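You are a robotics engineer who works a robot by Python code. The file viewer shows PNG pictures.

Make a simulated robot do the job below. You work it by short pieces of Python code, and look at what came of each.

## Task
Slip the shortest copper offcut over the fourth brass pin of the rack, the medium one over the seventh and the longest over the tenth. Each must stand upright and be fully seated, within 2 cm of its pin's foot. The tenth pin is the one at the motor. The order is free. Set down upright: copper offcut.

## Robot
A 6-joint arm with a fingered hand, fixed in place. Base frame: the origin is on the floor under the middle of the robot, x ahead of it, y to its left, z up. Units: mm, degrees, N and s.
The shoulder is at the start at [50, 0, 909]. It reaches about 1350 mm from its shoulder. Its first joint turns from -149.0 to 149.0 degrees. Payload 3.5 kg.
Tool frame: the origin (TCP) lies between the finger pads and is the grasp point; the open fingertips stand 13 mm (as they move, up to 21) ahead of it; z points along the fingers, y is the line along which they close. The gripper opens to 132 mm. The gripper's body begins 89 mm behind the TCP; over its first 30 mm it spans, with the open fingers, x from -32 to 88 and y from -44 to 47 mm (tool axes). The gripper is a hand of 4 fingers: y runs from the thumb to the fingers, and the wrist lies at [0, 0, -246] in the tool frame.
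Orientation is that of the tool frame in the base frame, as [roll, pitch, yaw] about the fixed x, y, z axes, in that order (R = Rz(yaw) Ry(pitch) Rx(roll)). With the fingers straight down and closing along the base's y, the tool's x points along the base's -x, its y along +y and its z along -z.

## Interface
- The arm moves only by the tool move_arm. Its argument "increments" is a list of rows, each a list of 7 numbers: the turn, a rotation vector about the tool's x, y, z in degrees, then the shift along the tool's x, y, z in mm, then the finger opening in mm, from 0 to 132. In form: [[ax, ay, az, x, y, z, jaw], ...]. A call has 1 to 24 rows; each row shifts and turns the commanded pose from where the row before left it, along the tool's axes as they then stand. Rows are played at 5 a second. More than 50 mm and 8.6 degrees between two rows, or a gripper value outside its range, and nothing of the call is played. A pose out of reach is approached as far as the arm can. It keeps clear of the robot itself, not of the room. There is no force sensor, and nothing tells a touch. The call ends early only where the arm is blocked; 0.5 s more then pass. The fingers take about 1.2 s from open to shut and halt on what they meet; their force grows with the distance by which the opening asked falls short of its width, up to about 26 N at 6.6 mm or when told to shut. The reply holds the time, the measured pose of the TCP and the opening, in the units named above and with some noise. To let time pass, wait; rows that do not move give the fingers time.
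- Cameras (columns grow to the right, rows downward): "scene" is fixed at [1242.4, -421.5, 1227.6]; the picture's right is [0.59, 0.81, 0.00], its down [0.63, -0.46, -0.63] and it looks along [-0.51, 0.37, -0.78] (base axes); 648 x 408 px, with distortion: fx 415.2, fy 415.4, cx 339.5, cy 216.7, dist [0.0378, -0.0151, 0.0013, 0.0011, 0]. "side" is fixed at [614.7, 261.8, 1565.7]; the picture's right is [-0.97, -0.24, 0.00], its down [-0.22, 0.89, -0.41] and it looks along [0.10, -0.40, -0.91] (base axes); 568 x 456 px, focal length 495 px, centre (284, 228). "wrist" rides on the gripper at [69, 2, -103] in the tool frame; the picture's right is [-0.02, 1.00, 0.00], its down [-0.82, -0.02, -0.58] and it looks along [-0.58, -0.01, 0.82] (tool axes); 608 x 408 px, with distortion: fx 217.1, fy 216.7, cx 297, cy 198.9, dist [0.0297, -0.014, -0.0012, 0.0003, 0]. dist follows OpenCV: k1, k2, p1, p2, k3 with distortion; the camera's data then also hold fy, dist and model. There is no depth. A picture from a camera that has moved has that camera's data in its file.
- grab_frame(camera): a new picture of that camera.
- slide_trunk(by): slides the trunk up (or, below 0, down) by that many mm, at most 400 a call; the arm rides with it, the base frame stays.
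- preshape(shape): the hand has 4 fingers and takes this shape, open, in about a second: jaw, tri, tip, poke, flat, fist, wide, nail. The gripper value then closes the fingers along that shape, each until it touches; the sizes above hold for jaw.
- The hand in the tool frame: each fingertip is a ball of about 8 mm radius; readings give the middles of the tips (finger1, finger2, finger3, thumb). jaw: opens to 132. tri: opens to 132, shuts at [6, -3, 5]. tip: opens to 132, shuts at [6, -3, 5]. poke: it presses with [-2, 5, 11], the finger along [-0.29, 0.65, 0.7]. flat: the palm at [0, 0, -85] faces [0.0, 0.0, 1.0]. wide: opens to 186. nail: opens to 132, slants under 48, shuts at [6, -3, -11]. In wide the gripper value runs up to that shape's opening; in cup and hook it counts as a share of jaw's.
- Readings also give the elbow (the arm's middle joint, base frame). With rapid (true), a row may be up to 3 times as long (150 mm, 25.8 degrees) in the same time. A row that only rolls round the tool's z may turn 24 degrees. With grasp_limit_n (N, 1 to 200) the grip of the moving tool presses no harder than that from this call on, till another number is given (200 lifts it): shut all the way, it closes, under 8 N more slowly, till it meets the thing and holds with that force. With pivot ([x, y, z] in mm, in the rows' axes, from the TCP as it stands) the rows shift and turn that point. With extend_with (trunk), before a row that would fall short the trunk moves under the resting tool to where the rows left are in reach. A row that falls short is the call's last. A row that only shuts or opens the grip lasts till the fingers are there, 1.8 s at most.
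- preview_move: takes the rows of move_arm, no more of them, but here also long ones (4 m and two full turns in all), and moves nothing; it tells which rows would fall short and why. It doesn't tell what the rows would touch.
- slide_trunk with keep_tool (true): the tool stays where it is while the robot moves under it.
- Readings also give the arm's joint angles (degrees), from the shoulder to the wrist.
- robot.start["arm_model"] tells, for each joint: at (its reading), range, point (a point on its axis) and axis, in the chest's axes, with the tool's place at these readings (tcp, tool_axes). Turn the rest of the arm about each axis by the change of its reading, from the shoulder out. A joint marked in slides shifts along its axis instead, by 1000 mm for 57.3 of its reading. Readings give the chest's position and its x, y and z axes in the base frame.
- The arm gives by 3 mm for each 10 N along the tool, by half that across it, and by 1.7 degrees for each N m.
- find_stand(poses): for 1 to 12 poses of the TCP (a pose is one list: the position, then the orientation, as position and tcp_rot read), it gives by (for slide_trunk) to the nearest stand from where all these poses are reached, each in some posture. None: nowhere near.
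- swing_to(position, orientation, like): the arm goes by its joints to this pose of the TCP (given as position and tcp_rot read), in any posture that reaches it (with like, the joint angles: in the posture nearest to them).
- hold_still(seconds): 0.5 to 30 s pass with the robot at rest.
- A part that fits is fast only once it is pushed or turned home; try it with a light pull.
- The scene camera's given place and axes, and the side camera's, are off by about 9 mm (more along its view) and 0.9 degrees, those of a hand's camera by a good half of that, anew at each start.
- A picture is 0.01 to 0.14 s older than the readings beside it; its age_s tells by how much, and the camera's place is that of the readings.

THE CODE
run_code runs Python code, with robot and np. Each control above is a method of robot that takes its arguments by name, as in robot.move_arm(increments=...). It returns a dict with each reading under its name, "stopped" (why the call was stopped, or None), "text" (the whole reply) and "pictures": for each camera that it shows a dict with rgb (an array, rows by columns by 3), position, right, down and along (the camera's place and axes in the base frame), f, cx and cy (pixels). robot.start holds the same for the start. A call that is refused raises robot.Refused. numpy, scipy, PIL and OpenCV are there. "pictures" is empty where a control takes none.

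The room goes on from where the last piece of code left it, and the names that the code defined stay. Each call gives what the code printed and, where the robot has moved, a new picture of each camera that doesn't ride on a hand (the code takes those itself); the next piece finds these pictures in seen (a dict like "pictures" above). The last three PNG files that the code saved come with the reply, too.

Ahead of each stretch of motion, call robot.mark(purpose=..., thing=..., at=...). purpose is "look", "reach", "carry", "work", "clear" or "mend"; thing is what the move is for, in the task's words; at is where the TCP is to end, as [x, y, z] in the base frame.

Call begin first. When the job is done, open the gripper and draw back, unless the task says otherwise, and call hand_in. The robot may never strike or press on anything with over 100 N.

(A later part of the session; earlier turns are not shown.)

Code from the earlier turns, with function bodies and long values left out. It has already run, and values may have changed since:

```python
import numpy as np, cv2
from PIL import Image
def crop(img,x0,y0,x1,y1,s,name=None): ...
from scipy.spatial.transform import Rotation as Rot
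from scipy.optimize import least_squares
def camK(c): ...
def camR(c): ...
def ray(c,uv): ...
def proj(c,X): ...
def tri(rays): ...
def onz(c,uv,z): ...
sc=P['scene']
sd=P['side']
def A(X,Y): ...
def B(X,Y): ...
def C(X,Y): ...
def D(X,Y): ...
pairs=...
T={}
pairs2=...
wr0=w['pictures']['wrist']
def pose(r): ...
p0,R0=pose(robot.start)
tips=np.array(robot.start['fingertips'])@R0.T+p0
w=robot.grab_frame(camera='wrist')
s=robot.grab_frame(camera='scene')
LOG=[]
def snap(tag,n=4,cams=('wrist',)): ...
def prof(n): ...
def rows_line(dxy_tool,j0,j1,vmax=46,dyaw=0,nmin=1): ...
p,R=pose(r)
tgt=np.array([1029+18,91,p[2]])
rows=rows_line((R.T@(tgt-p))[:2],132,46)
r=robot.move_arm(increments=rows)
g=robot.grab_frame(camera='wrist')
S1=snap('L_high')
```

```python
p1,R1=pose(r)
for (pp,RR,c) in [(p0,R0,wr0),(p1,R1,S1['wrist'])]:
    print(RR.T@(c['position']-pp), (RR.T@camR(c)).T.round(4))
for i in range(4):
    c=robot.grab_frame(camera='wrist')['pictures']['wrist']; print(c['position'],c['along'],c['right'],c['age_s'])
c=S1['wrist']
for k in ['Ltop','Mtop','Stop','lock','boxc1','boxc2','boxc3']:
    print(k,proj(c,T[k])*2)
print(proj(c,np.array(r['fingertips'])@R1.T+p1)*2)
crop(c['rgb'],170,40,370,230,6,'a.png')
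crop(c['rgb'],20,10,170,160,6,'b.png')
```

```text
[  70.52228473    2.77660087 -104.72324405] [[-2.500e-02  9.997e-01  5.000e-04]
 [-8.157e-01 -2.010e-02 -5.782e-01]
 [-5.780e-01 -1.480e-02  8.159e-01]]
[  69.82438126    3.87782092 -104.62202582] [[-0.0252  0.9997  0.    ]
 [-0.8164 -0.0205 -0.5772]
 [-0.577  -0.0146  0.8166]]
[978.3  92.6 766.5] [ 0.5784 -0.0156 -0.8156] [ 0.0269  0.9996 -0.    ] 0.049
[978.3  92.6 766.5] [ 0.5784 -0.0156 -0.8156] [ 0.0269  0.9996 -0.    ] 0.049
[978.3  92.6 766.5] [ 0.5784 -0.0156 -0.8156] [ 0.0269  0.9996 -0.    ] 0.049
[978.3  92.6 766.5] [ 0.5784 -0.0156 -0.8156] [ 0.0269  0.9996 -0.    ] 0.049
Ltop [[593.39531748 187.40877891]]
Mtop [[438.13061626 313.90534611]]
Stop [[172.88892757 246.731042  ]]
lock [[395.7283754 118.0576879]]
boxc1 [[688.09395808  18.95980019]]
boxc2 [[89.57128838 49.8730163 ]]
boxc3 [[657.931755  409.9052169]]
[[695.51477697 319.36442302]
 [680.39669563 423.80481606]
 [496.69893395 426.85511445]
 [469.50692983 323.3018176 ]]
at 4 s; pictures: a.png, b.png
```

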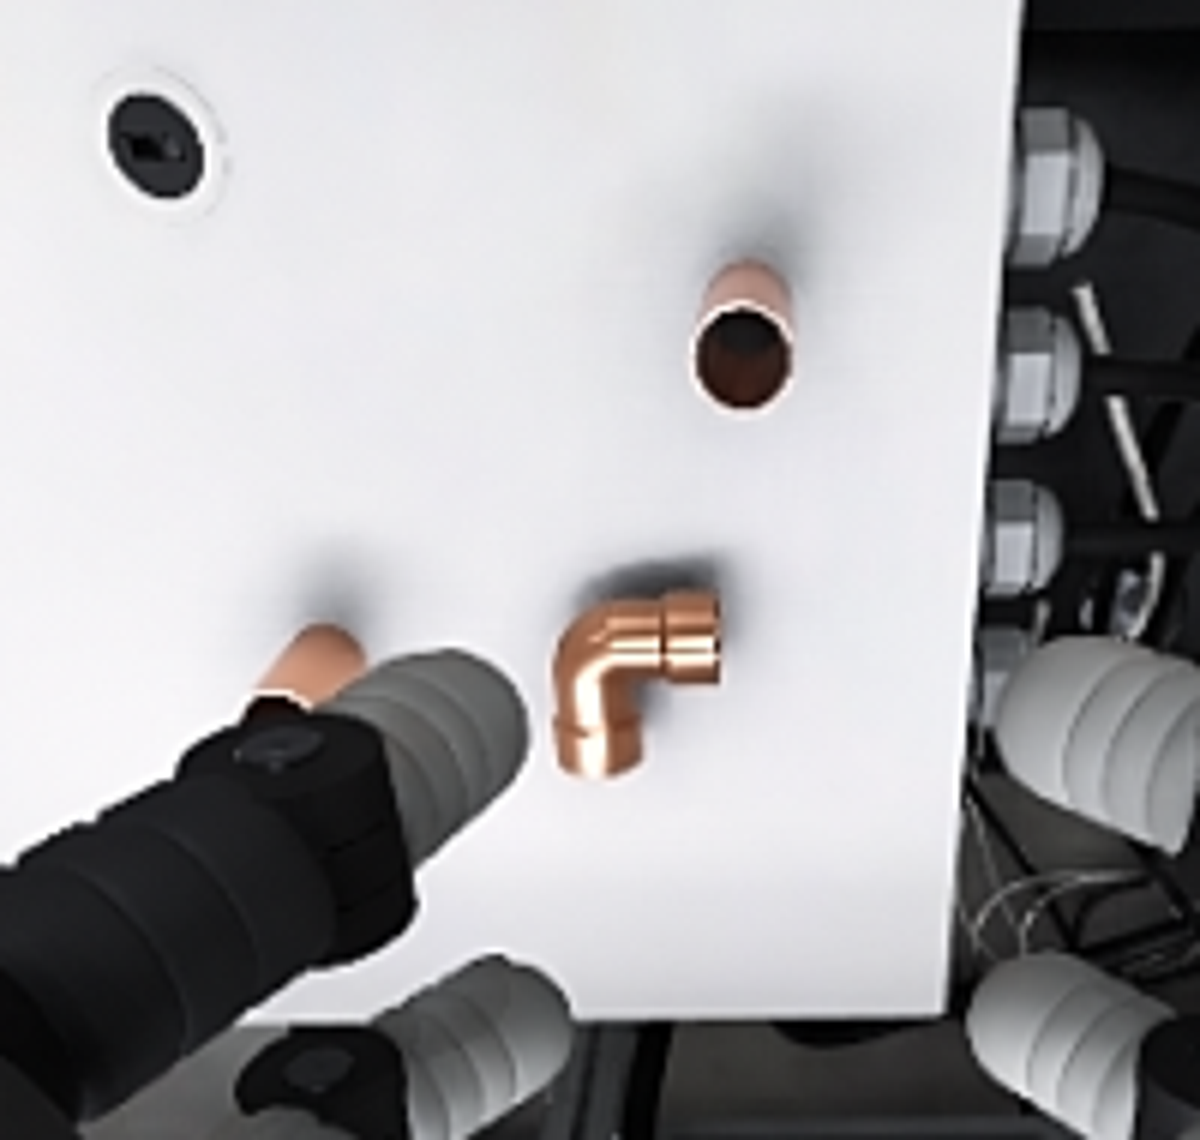

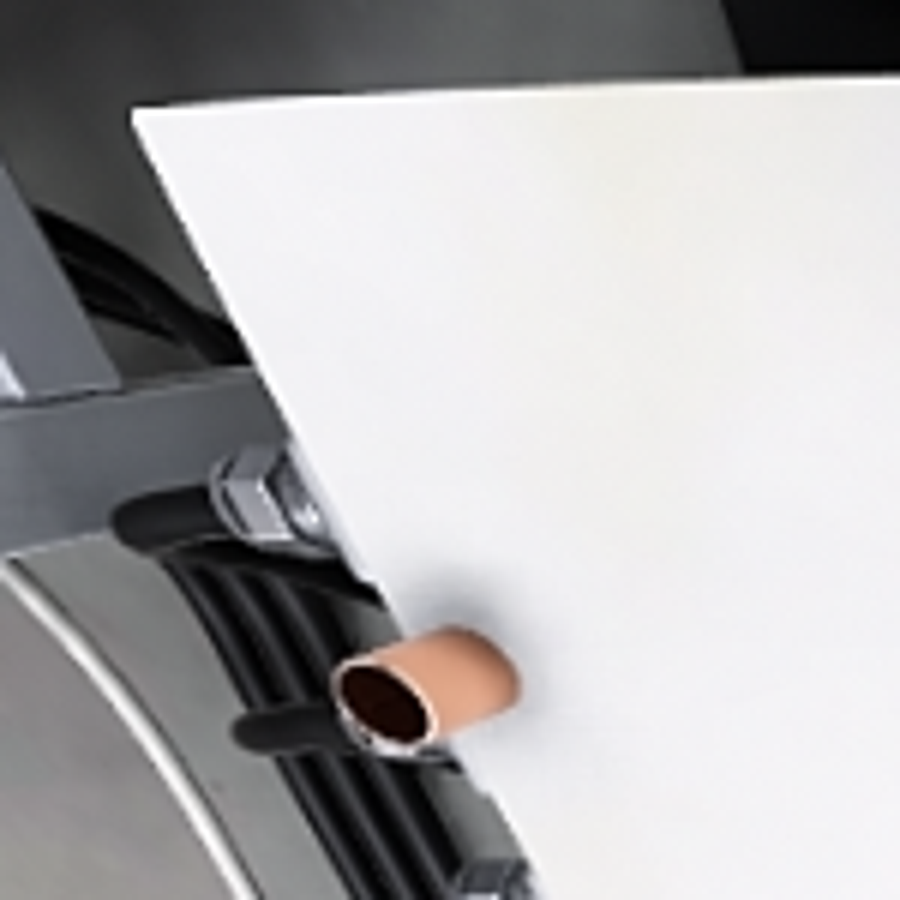

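```python
S1['r']=r
S1['scene']=seen['scene'];S1['side']=seen['side']
r=robot.slide_trunk(by=-152)
print(r['text'])
S2=snap('L_hover',cams=('wrist','scene','side'));S2['r']=r
c=S2['wrist'];print(c['position'],c['along'],c['right'])
p2,R2=pose(r);print(R2.T@(c['position']-p2))
crop(c['rgb'],0,0,608,408,2,'c.png')
crop(c['rgb'],210,90,390,240,7,'a.png')
```

```text
time: 6.4
position: [1048.2, 89.6, 508.9]
tcp_rot: [180.0, 0.1, 179.9]
grip_width: 45.0
shape: tip
fingertips: [[18.0, 30.3, 4.9], [-17.9, 29.3, 4.1], [-18.4, -29.9, 5.0], [18.7, -31.4, 4.2]]
joint angles: [-5.1, 0.0, 12.4, 17.5, 0.0, -89.9, -84.8]
elbow: [949.0, 82.4, 754.3]
trunk travel left (down, up): [-422.0, 548.0]
chest position: [-1.6, 0.2, 756.8]
chest axes: [[1.0, 0.0, 0.0], [0.0, 1.0, 0.0], [0.0, 0.0, 1.0]]
[977.4  91.7 614.3] [ 0.5787 -0.0168 -0.8154] [ 2.840e-02  9.996e-01 -5.000e-04]
[  70.61949191    1.97642755 -105.52341492]
at 7 s; pictures: scene, side, c.png, a.png
```

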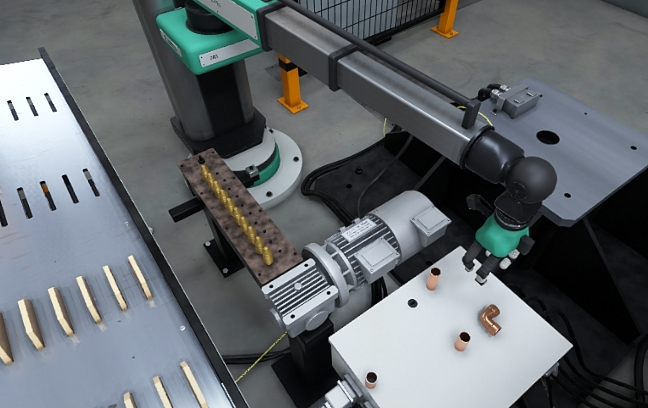

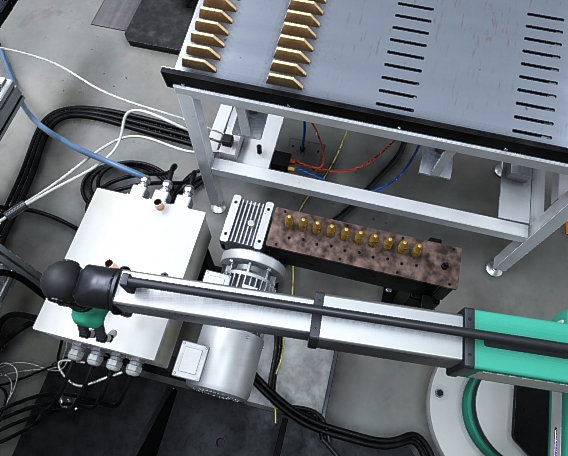

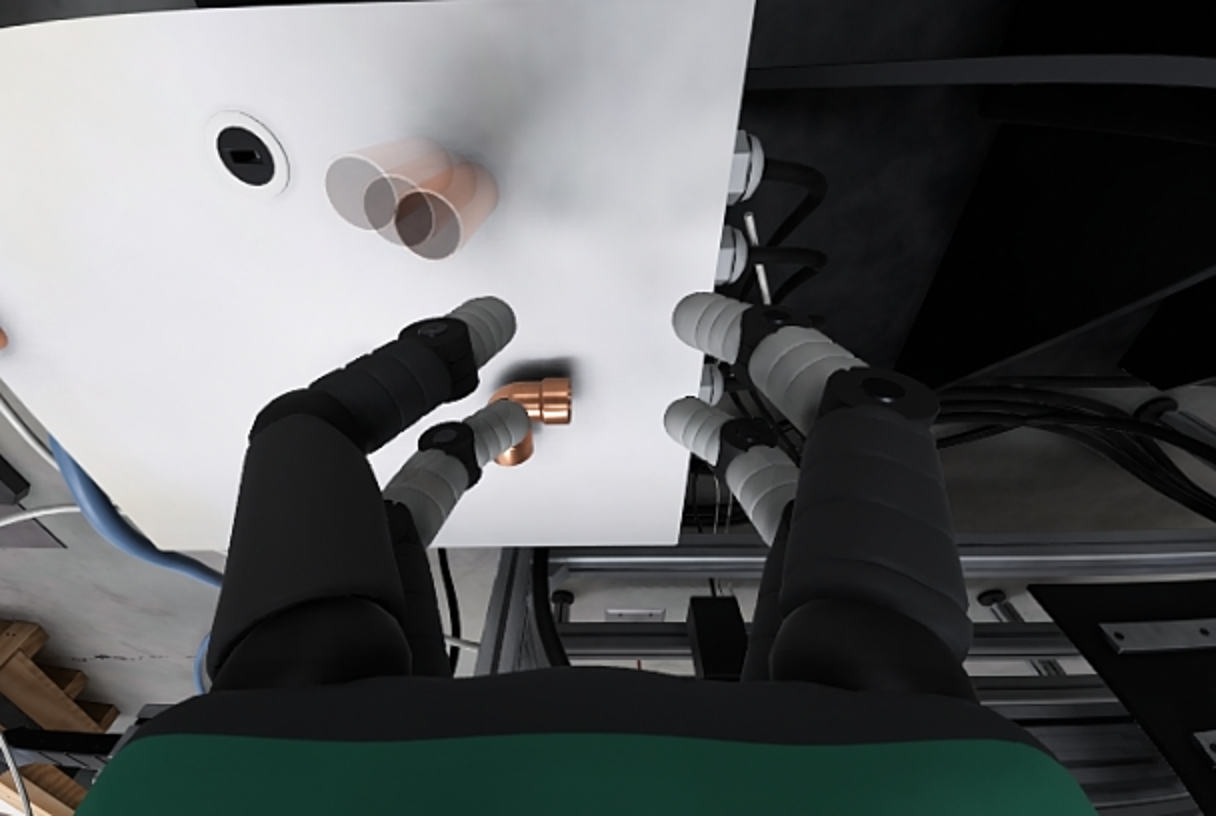

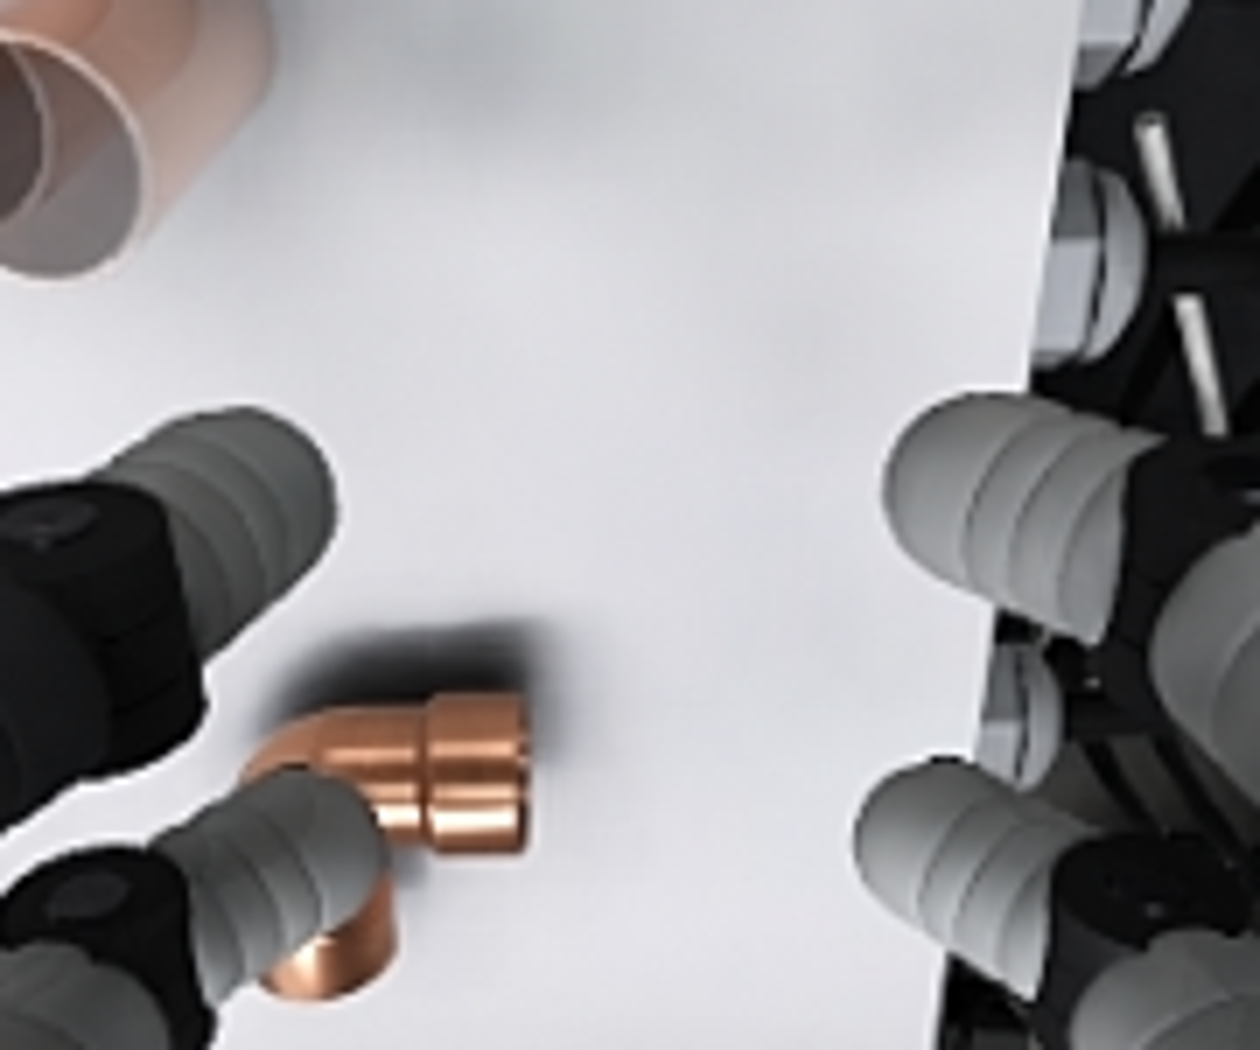

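```python
def g1(cam): return robot.grab_frame(camera=cam)['pictures'][cam]
a=g1('wrist'); import time; time.sleep(1.0); b=g1('wrist')
print(np.abs(cv2.GaussianBlur(a['rgb'],(5,5),0).astype(int)-cv2.GaussianBlur(b['rgb'],(5,5),0)).max())
S2=snap('L_hover',cams=('wrist','scene','side'));S2['r']=r
c=S2['wrist']
crop(c['rgb'],0,0,608,408,2,'c.png')
crop(S2['scene']['rgb'],340,200,560,408,5,'a.png')
crop(c['rgb'],90,30,250,140,8,'b.png')
```

```text
10
at 7 s; pictures: c.png, a.png, b.png
```

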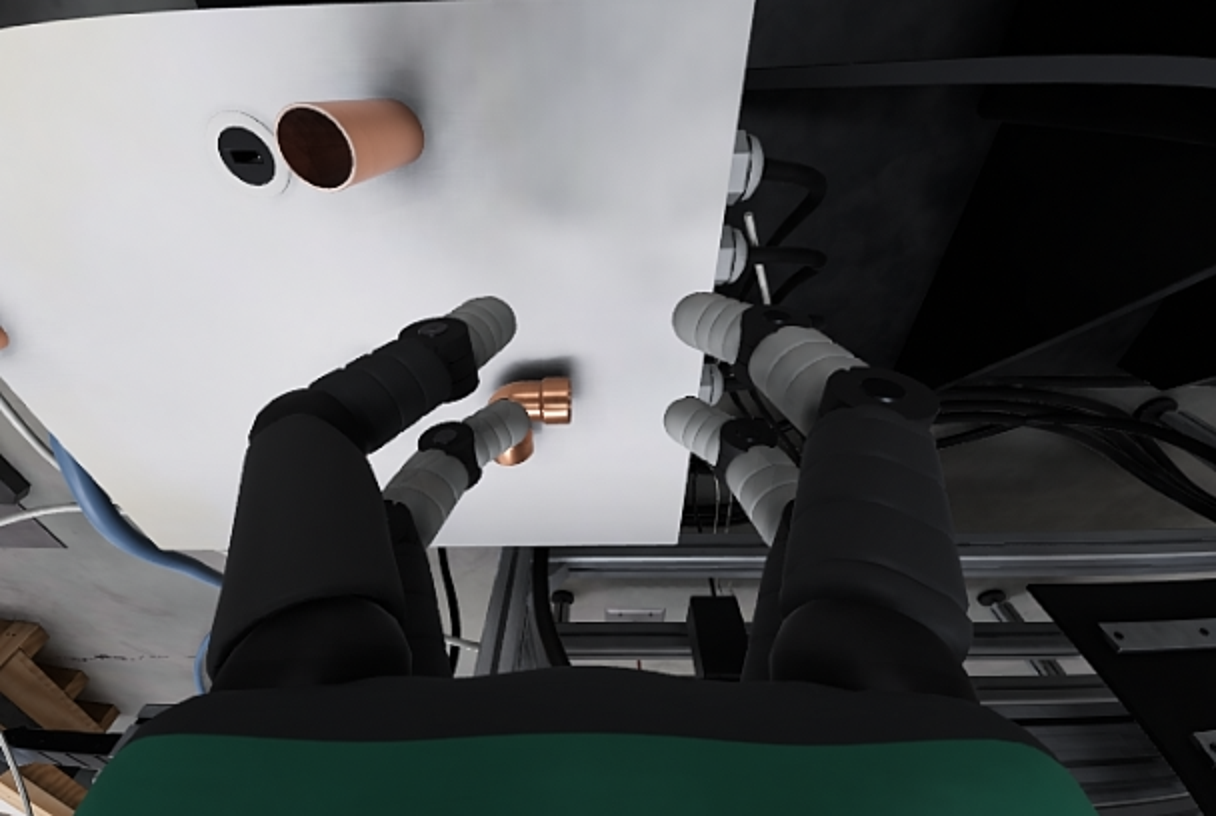

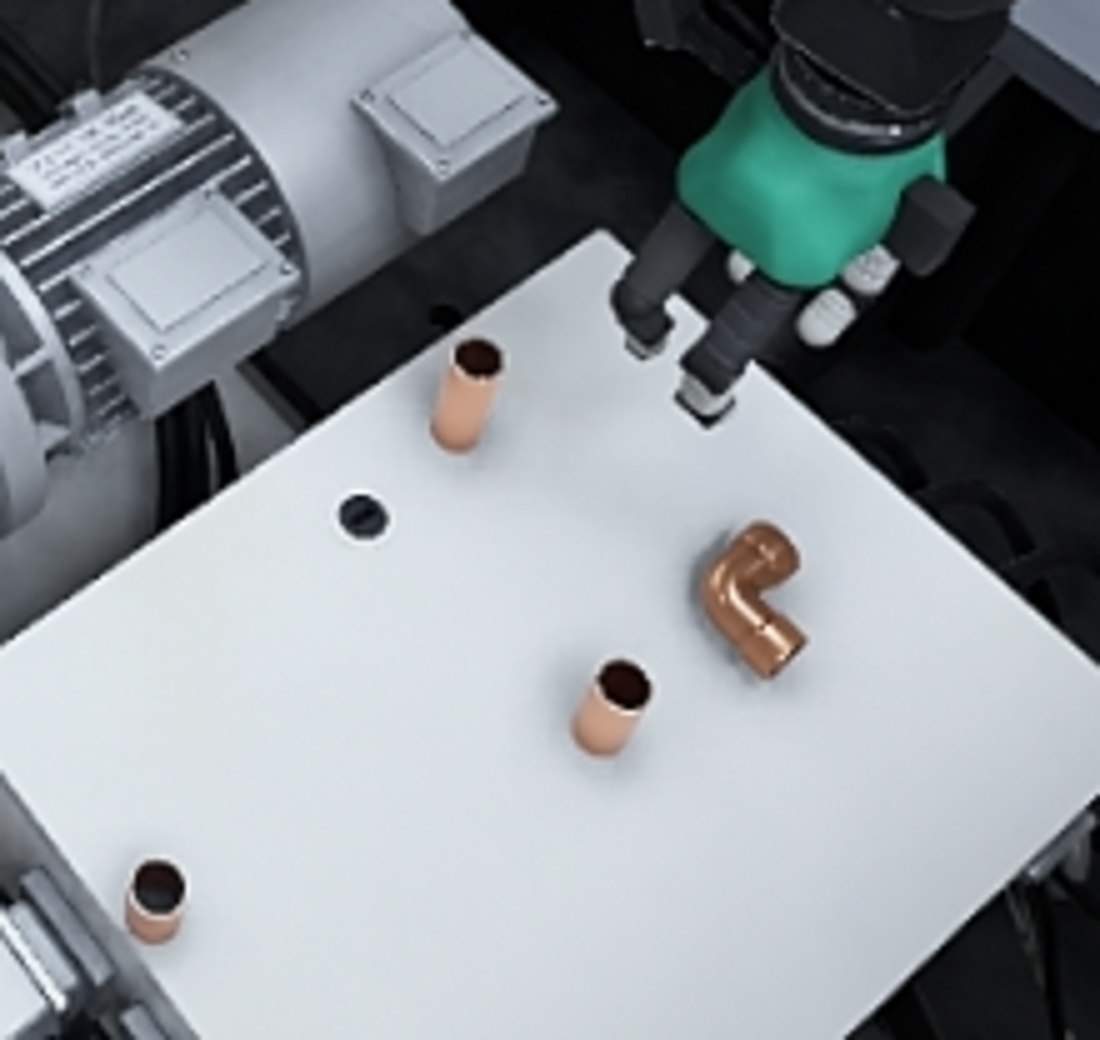

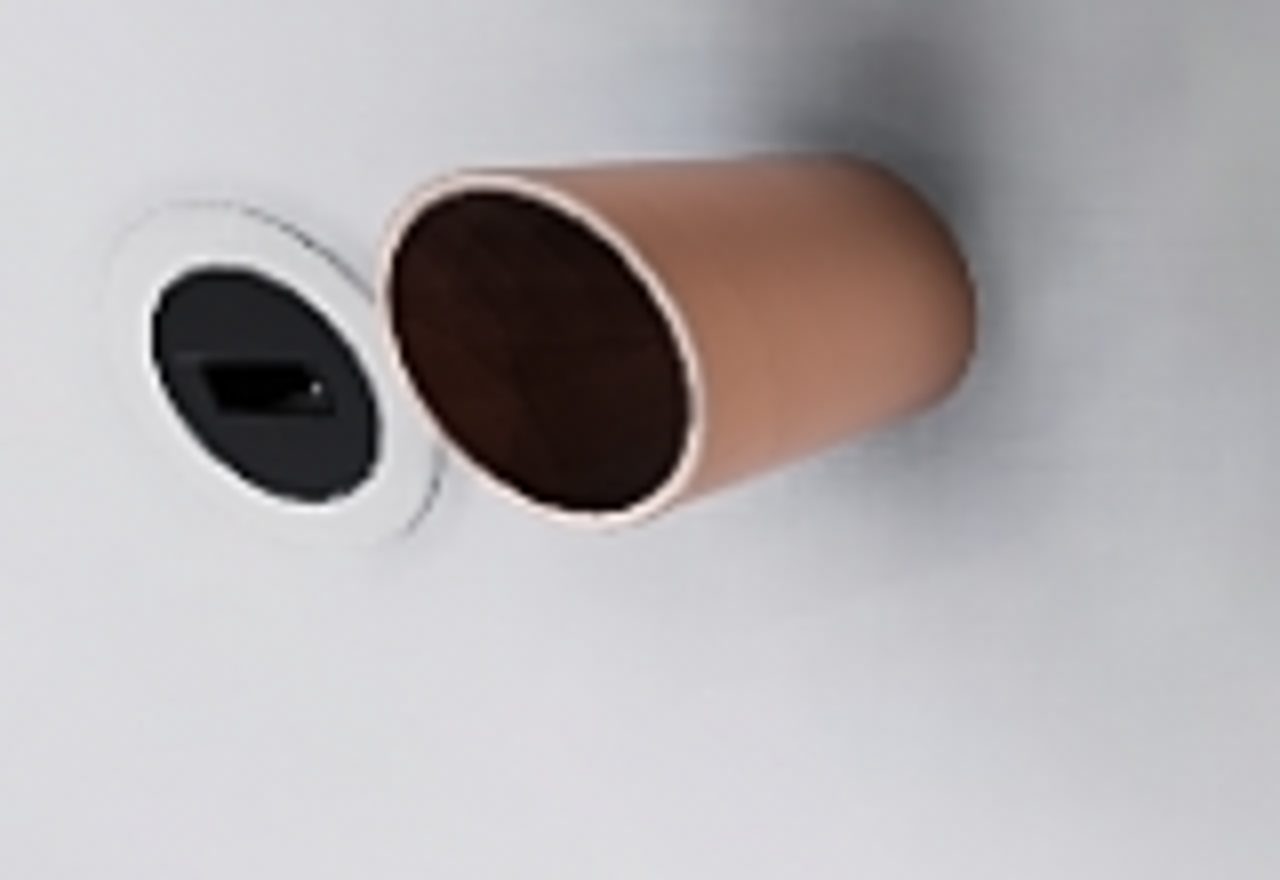

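```python
from scipy.ndimage import map_coordinates, gaussian_filter
def samp(img,uv):
    return np.stack([map_coordinates(img[...,k],[uv[...,1]-.5,uv[...,0]-.5],order=3,mode='nearest') for k in range(3)],-1)
def edges(img,pts,nrm,rng=2.5,sign=0,wt=None):
    img=img.astype(float); t=np.arange(-rng,rng+.01,.1)
    uv=pts[:,None,:]+t[None,:,None]*nrm[:,None,:]
    v=samp(img,uv); g=(v[:,6:]-v[:,:-6]); tt=t[3:-3]
    if wt is not None: m=g@np.array(wt,float)
    elif sign==0: m=np.linalg.norm(g,axis=2)
    else: m=sign*g.mean(2)
    i=m.argmax(1); return pts+tt[i][:,None]*nrm, m.max(1)
def cdirs(c,uv):
    K,d=camK(c); n=cv2.undistortPoints(np.array(uv,float).reshape(-1,1,2),K,d)[:,0]
    v=np.c_[n,np.ones(len(n))]; return v/np.linalg.norm(v,axis=1)[:,None]
def show(img,box,s,name,ptsets=(),cols=((255,0,0),(0,255,0),(0,128,255),(255,255,0),(255,0,255))):
    im=np.array(crop(img,*box,s))
    for k,ps in enumerate(ptsets):
        for q in np.atleast_2d(ps):
            cv2.circle(im,(int((q[0]-box[0])*s),int((q[1]-box[1])*s)),2,cols[k%len(cols)],-1)
    Image.fromarray(im).save(name)
def fit_ball(c,uv0,r0,a0,a1):
    cen=np.array(uv0,float);rr=r0
    an=np.radians(np.linspace(a0,a1,30)); n=np.c_[np.cos(an),np.sin(an)]
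    for it in range(3):
        e,m=edges(c['rgb'],cen+rr*n,n,2.5 if it==0 else 1.5)
        f=least_squares(lambda x:np.linalg.norm(e-x[:2],axis=1)-x[2],[*cen,rr],loss='soft_l1',f_scale=.2); cen=f.x[:2];rr=f.x[2]
    return e,cen,rr
c=S2['wrist']
balls={}
for k,(uv,r0,a0,a1) in {'f1':((350.5,160.5),14.3,130,275),'f2':((344.3,210),12,130,285),'f3':((252.8,211.5),12,-110,40),'th':((243.5,162.5),14.3,-105,45)}.items():
    balls[k]=fit_ball(c,uv,r0,a0,a1);print(k,balls[k][1:], )
show(c['rgb'],(210,130,390,240),7,'a.png',[b[0] for b in balls.values()])
crop(c['rgb'],330,0,400,290,4,'b.png')
crop(wr0['rgb'],0,190,130,320,8,'c.png')
```

```text
f1 (array([350.17559964, 160.16134863]), np.float64(14.011197636637295))
f2 (array([344.34653754, 210.43680925]), np.float64(12.326146475114442))
f3 (array([251.34628524, 214.24389403]), np.float64(14.859183765331077))
th (array([244.22388537, 162.1338676 ]), np.float64(13.870380579010975))
at 7 s; pictures: a.png, b.png, c.png
```

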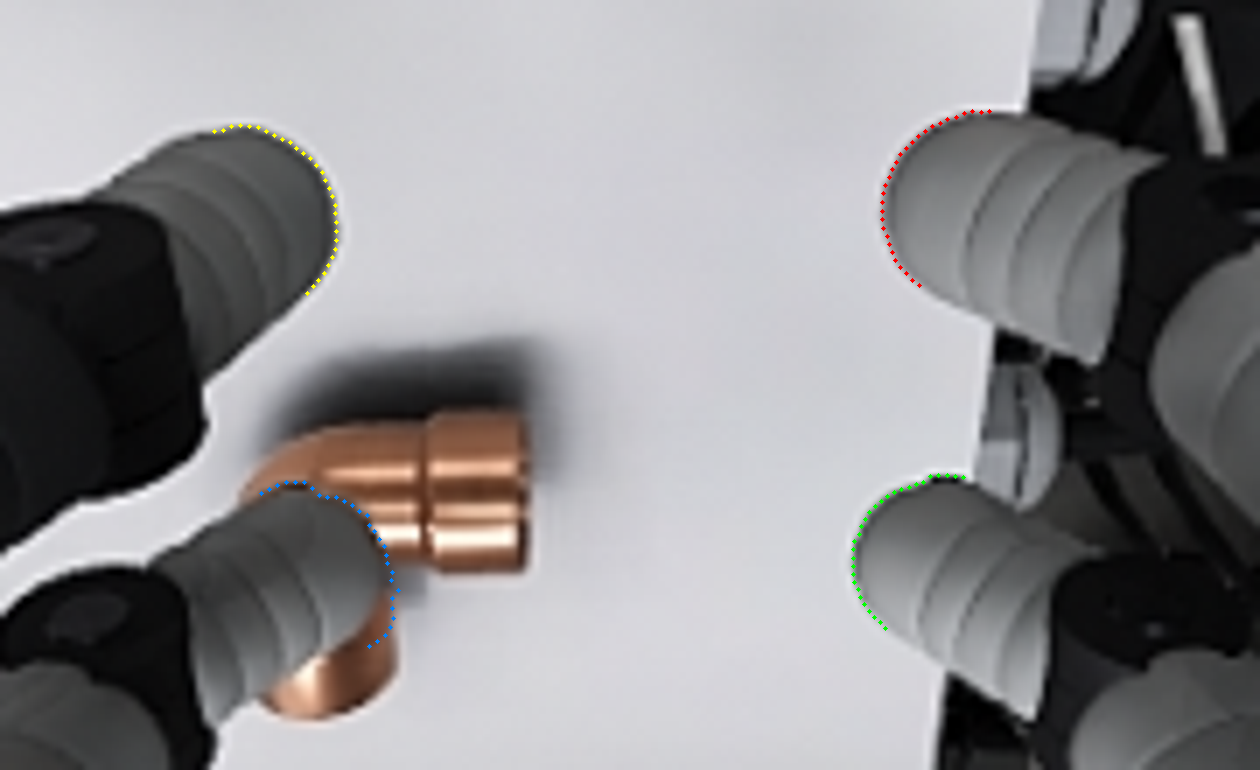

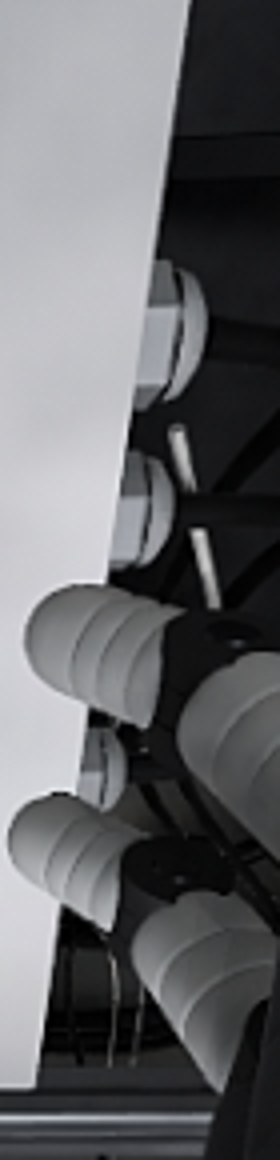

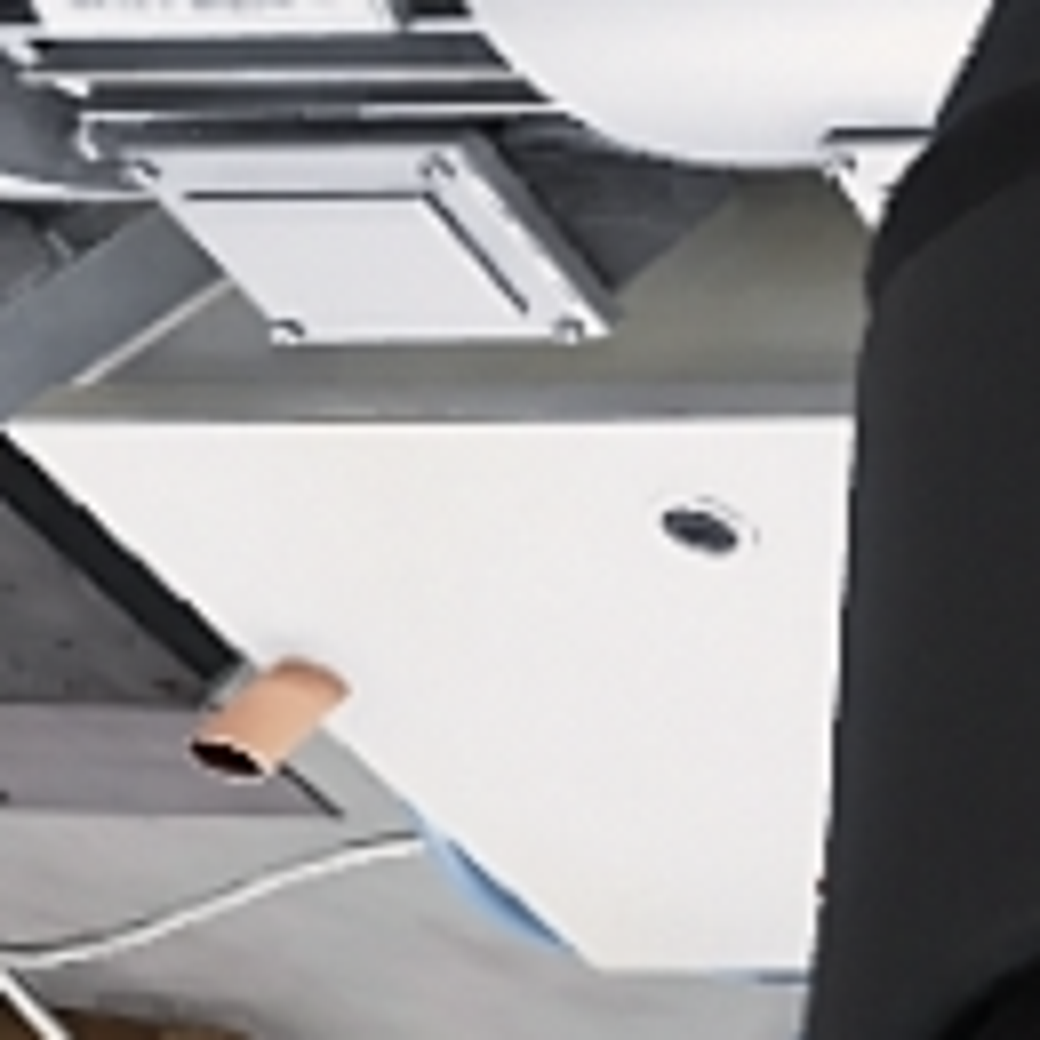

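```python
def cone_pts(c,u,al,a0,a1,n=30):
    u=u/np.linalg.norm(u); e1=np.cross([0,1,0],u);e1/=np.linalg.norm(e1);e2=np.cross(u,e1)
    an=np.radians(np.linspace(a0,a1,n))
    d=u*np.cos(al)+np.sin(al)*(np.outer(np.cos(an),e1)+np.outer(np.sin(an),e2))
    c0=dict(c,position=np.zeros(3),right=[1,0,0],down=[0,1,0],along=[0,0,1])
    return proj(c0,d),proj(c0,u)[0]
def fit_cone(c,uv0,al,a0,a1,rngs=(2.5,1.2,1.0)):
    u=cdirs(c,[uv0])[0]
    for rg in rngs:
        pts,cen=cone_pts(c,u,al,a0,a1); n=pts-cen;n/=np.linalg.norm(n,axis=1)[:,None]
        e,m=edges(c['rgb'],pts,n,rg); d=cdirs(c,e)
        def f(x):
            v=np.array([x[0],x[1],1]);v/=np.linalg.norm(v); return (np.arccos(d@v)-al)*217
        x=least_squares(f,u[:2]/u[2],loss='soft_l1',f_scale=.2).x; u=np.array([*x,1.]);u/=np.linalg.norm(u)
    return cone_pts(c,u,al,a0,a1)[1],e
camT=np.array([70.3,2.9,-104.9])
def alpha(t): return np.arcsin(8/np.linalg.norm(np.array(t)-camT))
tipobs=[];E=[]
for c,tp,uvs,arcs in [(wr0,robot.start['fingertips'],[(428,159),(409,211),(189,214),(170,162)],[(150,290),(150,290),(-110,30),(-110,20)]),
                      (S1['wrist'],S1['r']['fingertips'],[(350.2,160.2),(344.3,210.4),(252.8,211.5),(244.2,162.1)],[(130,275),(130,275),(-100,45),(-100,45)])]:
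    ee=[]
    for t,uv,ar in zip(tp,uvs,arcs):
        cen,e=fit_cone(c,uv,alpha(t),*ar); tipobs.append((np.array(t),cen)); ee.append(e); print(t,cen.round(2))
    E.append(ee)
show(wr0['rgb'],(140,130,460,240),4,'a.png',E[0])
show(S1['wrist']['rgb'],(210,130,390,240),7,'b.png',E[1])
def fit_dark(c,uv0,r0,rng=None):
    an=np.radians(np.arange(0,360,10)); n=np.c_[np.cos(an),np.sin(an)]
    e,m=edges(c['rgb'],np.array(uv0)+r0*n,n,rng or max(1.5,r0*.45),sign=1)
    el=cv2.fitEllipse((e*100).astype(np.float32)); return np.array(el[0])/100,np.array(el[1])/100,e
for nm,c,uv,r0 in [('lock S1',S1['wrist'],(170+156/6,40+146/6),8.3),('lock S2',S2['wrist'],(90+267/8,30+384/8),14),('L S1',S1['wrist'],(170+744/6,40+358/6),8.2),('Ln S2',S2['wrist'],(90+541/8,30+351/8),19),('S S1',S1['wrist'],(20+385/6,10+704/6),6.8),
   ('L sc',sc,B(811,171),4.2),('M sc',sc,B(749,582),4.8),('S sc',sc,B(191,824),5),('lock sc',sc,B(436,380),4.6),('Ln sc',S2['scene'],(340+478/5,200+357/5),4),
   ('L sd',sd,D(488,725),3.8),('M sd',sd,D(420,441),3.6),('S sd',sd,D(663,135),3.3),('lock sd',sd,D(696,507),3.6)]:
    cen,ax,e=fit_dark(c,uv,r0);print(nm,np.round(uv,2),cen.round(2),ax.round(2))
```

```text
[18.8, 74.3, 5.0] [427.8 158.9]
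[-17.9, 74.2, 5.2] [409.67 210.24]
[-18.7, -73.6, 4.4] [189.77 213.01]
[17.4, -73.9, 5.0] [169.33 162.92]
[18.0, 30.3, 4.9] [350.75 160.54]
[-17.9, 29.3, 4.1] [344.1  210.77]
[-18.4, -29.9, 5.0] [253.03 211.75]
[18.7, -31.4, 4.2] [243.41 162.51]
lock S1 [196.    64.33] [195.99  64.41] [14.2  19.05]
lock S2 [123.38  78.  ] [123.25  77.98] [22.25 34.63]
L S1 [294.    99.67] [293.85  99.88] [15.83 16.6 ]
Ln S2 [157.62  73.88] [157.44  73.9 ] [31.24 45.83]
S S1 [ 84.17 127.33] [ 84.05 127.37] [ 9.64 17.1 ]
L sc [475.17 268.5 ] [475.32 268.57] [7.23 9.87]
M sc [464.83 337.  ] [464.97 336.97] [ 8.79 11.24]
S sc [371.83 377.33] [371.79 377.44] [10.05 10.95]
lock sc [412.67 303.33] [412.65 303.45] [8.47 9.91]
Ln sc [435.6 271.4] [435.74 271.67] [7.46 9.65]
L sd [122.6 320. ] [122.63 320.01] [7.34 8.7 ]
M sd [109.  263.2] [108.86 263.18] [6.29 8.14]
S sd [157.6 202. ] [157.66 201.97] [5.66 7.42]
lock sd [164.2 276.4] [164.16 276.42] [7.47 8.43]
at 7 s; pictures: a.png, b.png
```

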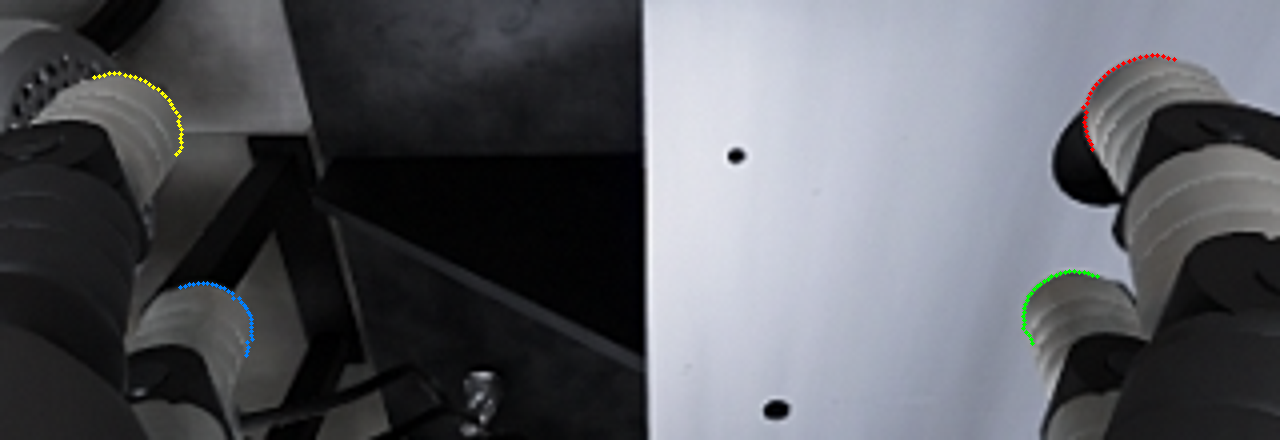

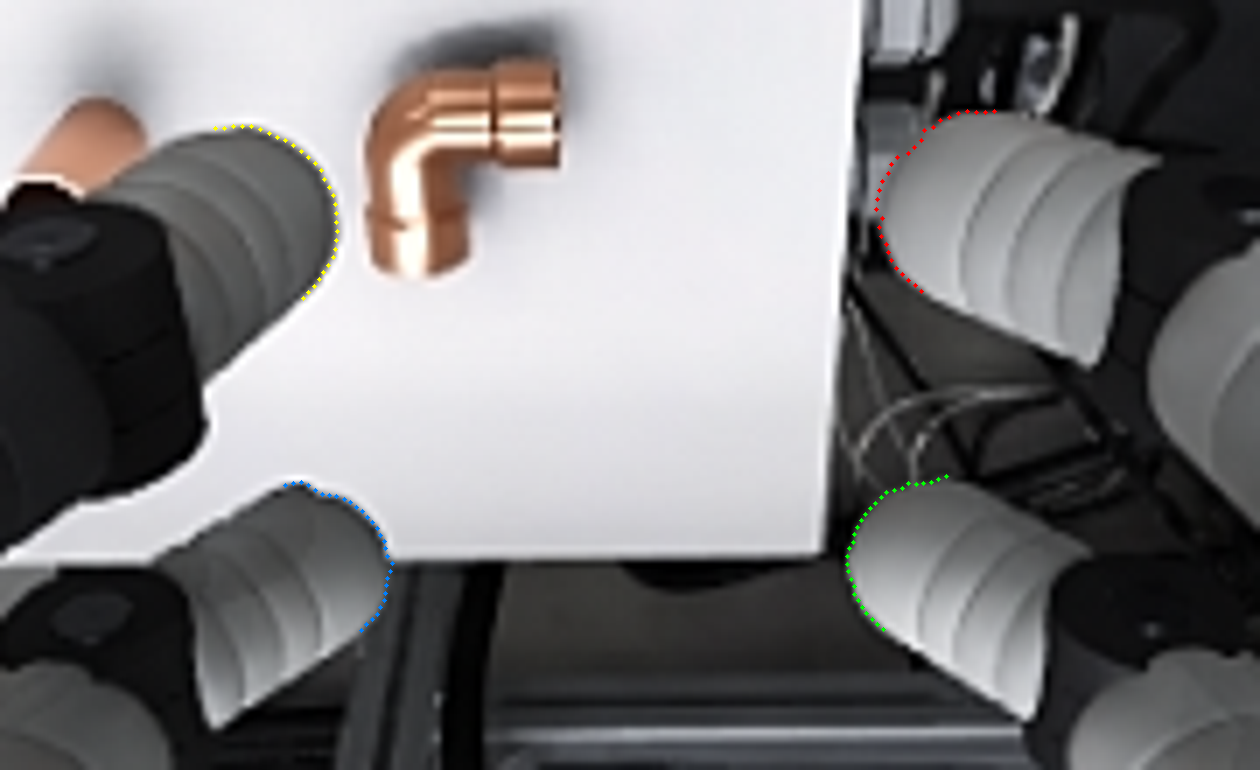

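```python
Rn=Rot.from_matrix([R0.T@camR(wr0),R1.T@camR(S1['wrist']),R2.T@camR(S2['wrist'])]).mean().as_matrix()
tn=np.mean([R0.T@(wr0['position']-p0),R1.T@(S1['wrist']['position']-p1),R2.T@(S2['wrist']['position']-p2)],0)
print(tn)
def hand(c):
    Rh=camR(c)@Rn.T; return np.array(c['position'])-Rh@tn, Rh
def mk(c,pos,R): return dict(c,position=pos,right=R[:,0],down=R[:,1],along=R[:,2])
def rv(x): return Rot.from_rotvec(np.radians(x)).as_matrix()
VIEWS={'w0':wr0,'w1':S1['wrist'],'w2':S2['wrist']}
OBS=[]
for k,(a,b) in pairs.items():
    s=0.25 if k[0] in 'phc' else (0.6 if k in('boxc2','boxc3') else .3)
    OBS+= [(k,'sc',a,s),(k,'sd',b,s)]
OBS+=[('lock','w1',(196,64.4),.25),('lock','w2',(123.3,78),.4),('lock','w0',(699/8,190+531/8),.3),
('Ltop','w1',(293.9,99.85),.25),('Stop','w1',(84.05,127.37),.3),('Stop','w0',(229/8,190+758/8),.4),
('Ln','w2',(157.45,73.9),.4),('Ln','sc',(435.7,271.6),.25),
('boxc1','w1',(683/2,35/2),.5),('boxc2','w1',(20+133/6,10+110/6),.5),('boxc3','w1',(170+945/6,40+1015/6),.4),('boxc3','w2',(330+36/4,1087/4),.4),
('th1','sc',(948.5/2,264/2),.4),('th2','sc',(1135/2,390.5/2),.4),('th3','sc',(1011/2,327/2),.4),('th1','w0',(699/2,172/2),.4),('th2','w0',(668/2,465/2),.4),('th3','w0',(648/2,338/2),.4)]
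PTS={k:v.copy() for k,v in T.items()}
PTS.update(Ln=np.array([985,20,469.]),th1=np.array([645.7,552.7,359]),th2=np.array([983,552.7,360]),th3=np.array([800,518,360.]))
FIXT=[('w0',np.array(robot.start['fingertips'][i]),(440+X/8,Y/8)) for i,(X,Y) in enumerate([(472,355),(566,400),(243,553),(153,500)])]
GROUPS=[(['p%d'%i for i in range(1,11)],.3),(['h%d'%i for i in range(1,11)]+['c%d'%i for i in range(1,9)],.3),(['boxc1','boxc2','boxc3'],.5),(['th1','th2','th3'],.5),(['Ltop','Ln'],.2)]
CAL={}
def solve(verbose=True):
    names=[k for k in PTS if any(o[0]==k for o in OBS)]; vn=list(VIEWS); nv=len(vn)
    def unpack(x):
        cams={'sc':mk(sc,sc['position']+x[0:3],camR(sc)@rv(x[3:6])),'sd':mk(sd,sd['position']+x[6:9],camR(sd)@rv(x[9:12]))}
        tw=tn+x[12:15];Rw=Rn@rv(x[15:18]);hands={}
        for i,v in enumerate(vn):
            ph,Rh=hand(VIEWS[v]);d=x[18+6*i:24+6*i];ph=ph+d[:3];Rh=Rh@rv(d[3:]);hands[v]=(ph,Rh)
            cams[v]=mk(VIEWS[v],ph+Rh@tw,Rh@Rw)
        X=dict(zip(names,x[18+6*nv:].reshape(-1,3)))
        return cams,tw,Rw,hands,X
    byc={}
    for o in OBS: byc.setdefault(o[1],[]).append(o)
    def res(x,det=False):
        cams,tw,Rw,hands,X=unpack(x);out=[];dd=[]
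        for v,os_ in byc.items():
            e=proj(cams[v],[X[o[0]] for o in os_])-np.array([o[2] for o in os_]); out.append((e/np.array([o[3] for o in os_])[:,None]).ravel())
            dd+=[(o[0],v,ee) for o,ee in zip(os_,e)]
        cw=mk(wr0,tw,Rw)
        e=proj(cw,[t for t,_ in tipobs])-np.array([u for _,u in tipobs]);out.append(e.ravel()/1.0);dd+=[('tip','w',ee) for ee in e]
        for v,t,uv in FIXT:
            e=proj(cams['sc'],hands[v][0]+hands[v][1]@t)[0]-uv;out.append(e/.6);dd.append(('tip','sc',e))
        for g,s in GROUPS:
            z=np.array([X[k][2] for k in g if k in X]);out.append((z-z.mean())/s)
        out+= [x[0:3]/7,x[3:6]/.6,x[6:9]/7,x[9:12]/.6,x[12:15]/4,x[15:18]/.4]
        d=x[18:18+6*nv].reshape(-1,6);out+=[(d[:,:3]/.5).ravel(),(d[:,3:]/.06).ravel()]
        return dd if det else np.concatenate(out)
    x0=np.r_[np.zeros(18+6*nv),np.concatenate([PTS[k] for k in names])]
    f=least_squares(res,x0,loss='soft_l1',f_scale=2)
    cams,tw,Rw,hands,X=unpack(f.x);PTS.update(X);CAL.update(cams=cams,tw=tw,Rw=Rw,hands=hands,x=f.x)
    sdv=np.sqrt(np.diag(np.linalg.inv(f.jac.T@f.jac)))
    if verbose:
        print('cost',f.cost,len(f.fun),len(x0));print(f.x[:18].reshape(3,6).round(2));print(sdv[:18].reshape(3,6).round(2));print(f.x[18:18+6*nv].reshape(-1,6).round(2))
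        for k,v,e in res(f.x,True):
            if np.abs(e).max()>.6: print(k,v,e.round(2))
    return dict(zip(names,sdv[18+6*nv:].reshape(-1,3)))
SD=solve()
for k in ['Ltop','Ln','Mtop','Stop','lock','boxc1','boxc2','boxc3','p10','p7','p4','p1','h10','h1']: print(k,PTS[k].round(1),SD[k].round(1))
print(hand(S2['wrist'])[0],CAL['tw'])
```

```text
[  70.32199445    2.87694978 -104.98956155]
cost 19.754758391491954 272 153
[[-2.69 -1.7   2.74  0.08  0.17  0.39]
 [ 4.35 -5.94  0.91  0.17 -0.06 -0.19]
 [ 1.92 -0.82 -5.47  0.4  -0.24 -0.49]]
[[1.91 2.36 3.18 0.13 0.13 0.11]
 [4.36 4.67 3.92 0.23 0.21 0.1 ]
 [0.43 0.4  0.5  0.14 0.11 0.11]]
[[-0.1  -0.16 -0.11  0.01  0.01  0.04]
 [-0.2  -0.02 -0.02  0.01  0.02 -0.01]
 [ 0.3   0.23  0.1  -0.01 -0.02 -0.01]]
boxc2 sc [-0.85 -0.56]
tip w [ 0.87 -0.86]
tip w [ 0.45 -0.99]
tip w [0.94 1.42]
tip w [-0.87  0.44]
tip w [-1.94  0.25]
tip w [1.07 0.  ]
tip w [-0.85 -0.46]
tip sc [-0.82 -0.12]
Ltop [1030.3   84.3  480.4] [0.7 0.6 1.4]
Ln [987.1  12.  480.4] [0.6 0.7 1.3]
Mtop [1118.2  -37.6  464.4] [1.  1.  1.8]
Stop [1068.4 -225.   450. ] [1.  1.4 1.6]
lock [994.4 -49.5 421.9] [0.7 0.9 1.4]
boxc1 [949.3 144.6 419.2] [0.7 0.8 1.6]
boxc2 [ 950.2 -238.9  419. ] [1.1 1.7 1.6]
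boxc3 [1248.8  144.7  418.9] [1.5 0.9 1.6]
p10 [ 730.5 -246.8  491.8] [1.6 1.4 1.7]
p7 [ 626.  -247.   491.8] [1.9 1.5 1.7]
p4 [ 520.8 -246.9  491.8] [2.2 1.5 1.7]
p1 [ 415.9 -247.1  491.8] [2.6 1.6 1.7]
h10 [ 722.2 -213.5  441.7] [1.6 1.4 1.8]
h1 [ 407.6 -217.5  441.7] [2.7 1.6 1.8]
[1047.87285509   88.60922937  509.517725  ] [  72.24634776    2.05944952 -110.4561433 ]
at 7 s; pictures: none, as the robot has not moved
```

```python
def truecam(c):
    ph,Rh=hand(c); return mk(c,ph+Rh@CAL['tw'],Rh@CAL['Rw'])
def circ(cen,r,ax=(0,0,1),n=48,a0=0,a1=360):
    ax=np.array(ax,float);ax/=np.linalg.norm(ax);e1=np.cross([0,1,0],ax);e1/=np.linalg.norm(e1);e2=np.cross(ax,e1)
    an=np.radians(np.linspace(a0,a1,n,endpoint=False)); return np.array(cen)+r*(np.outer(np.cos(an),e1)+np.outer(np.sin(an),e2))
c=CAL['cams']['w2'];X=PTS['Ln']
show(c['rgb'],(90,30,250,140),8,'a.png',[proj(c,circ(X,11)),proj(c,circ(X,10)),proj(c,circ([X[0],X[1],419],11))])
c=CAL['cams']['w1']
show(c['rgb'],(60,70,320,180),5,'b.png',[np.vstack([proj(c,circ(PTS[k],11,n=24)) for k in ['Ltop','Mtop','Stop']]),np.vstack([proj(c,circ([*PTS[k][:2],419],11,n=24)) for k in ['Ltop','Mtop','Stop']])])
```

```text
at 7 s; pictures: a.png, b.png
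```

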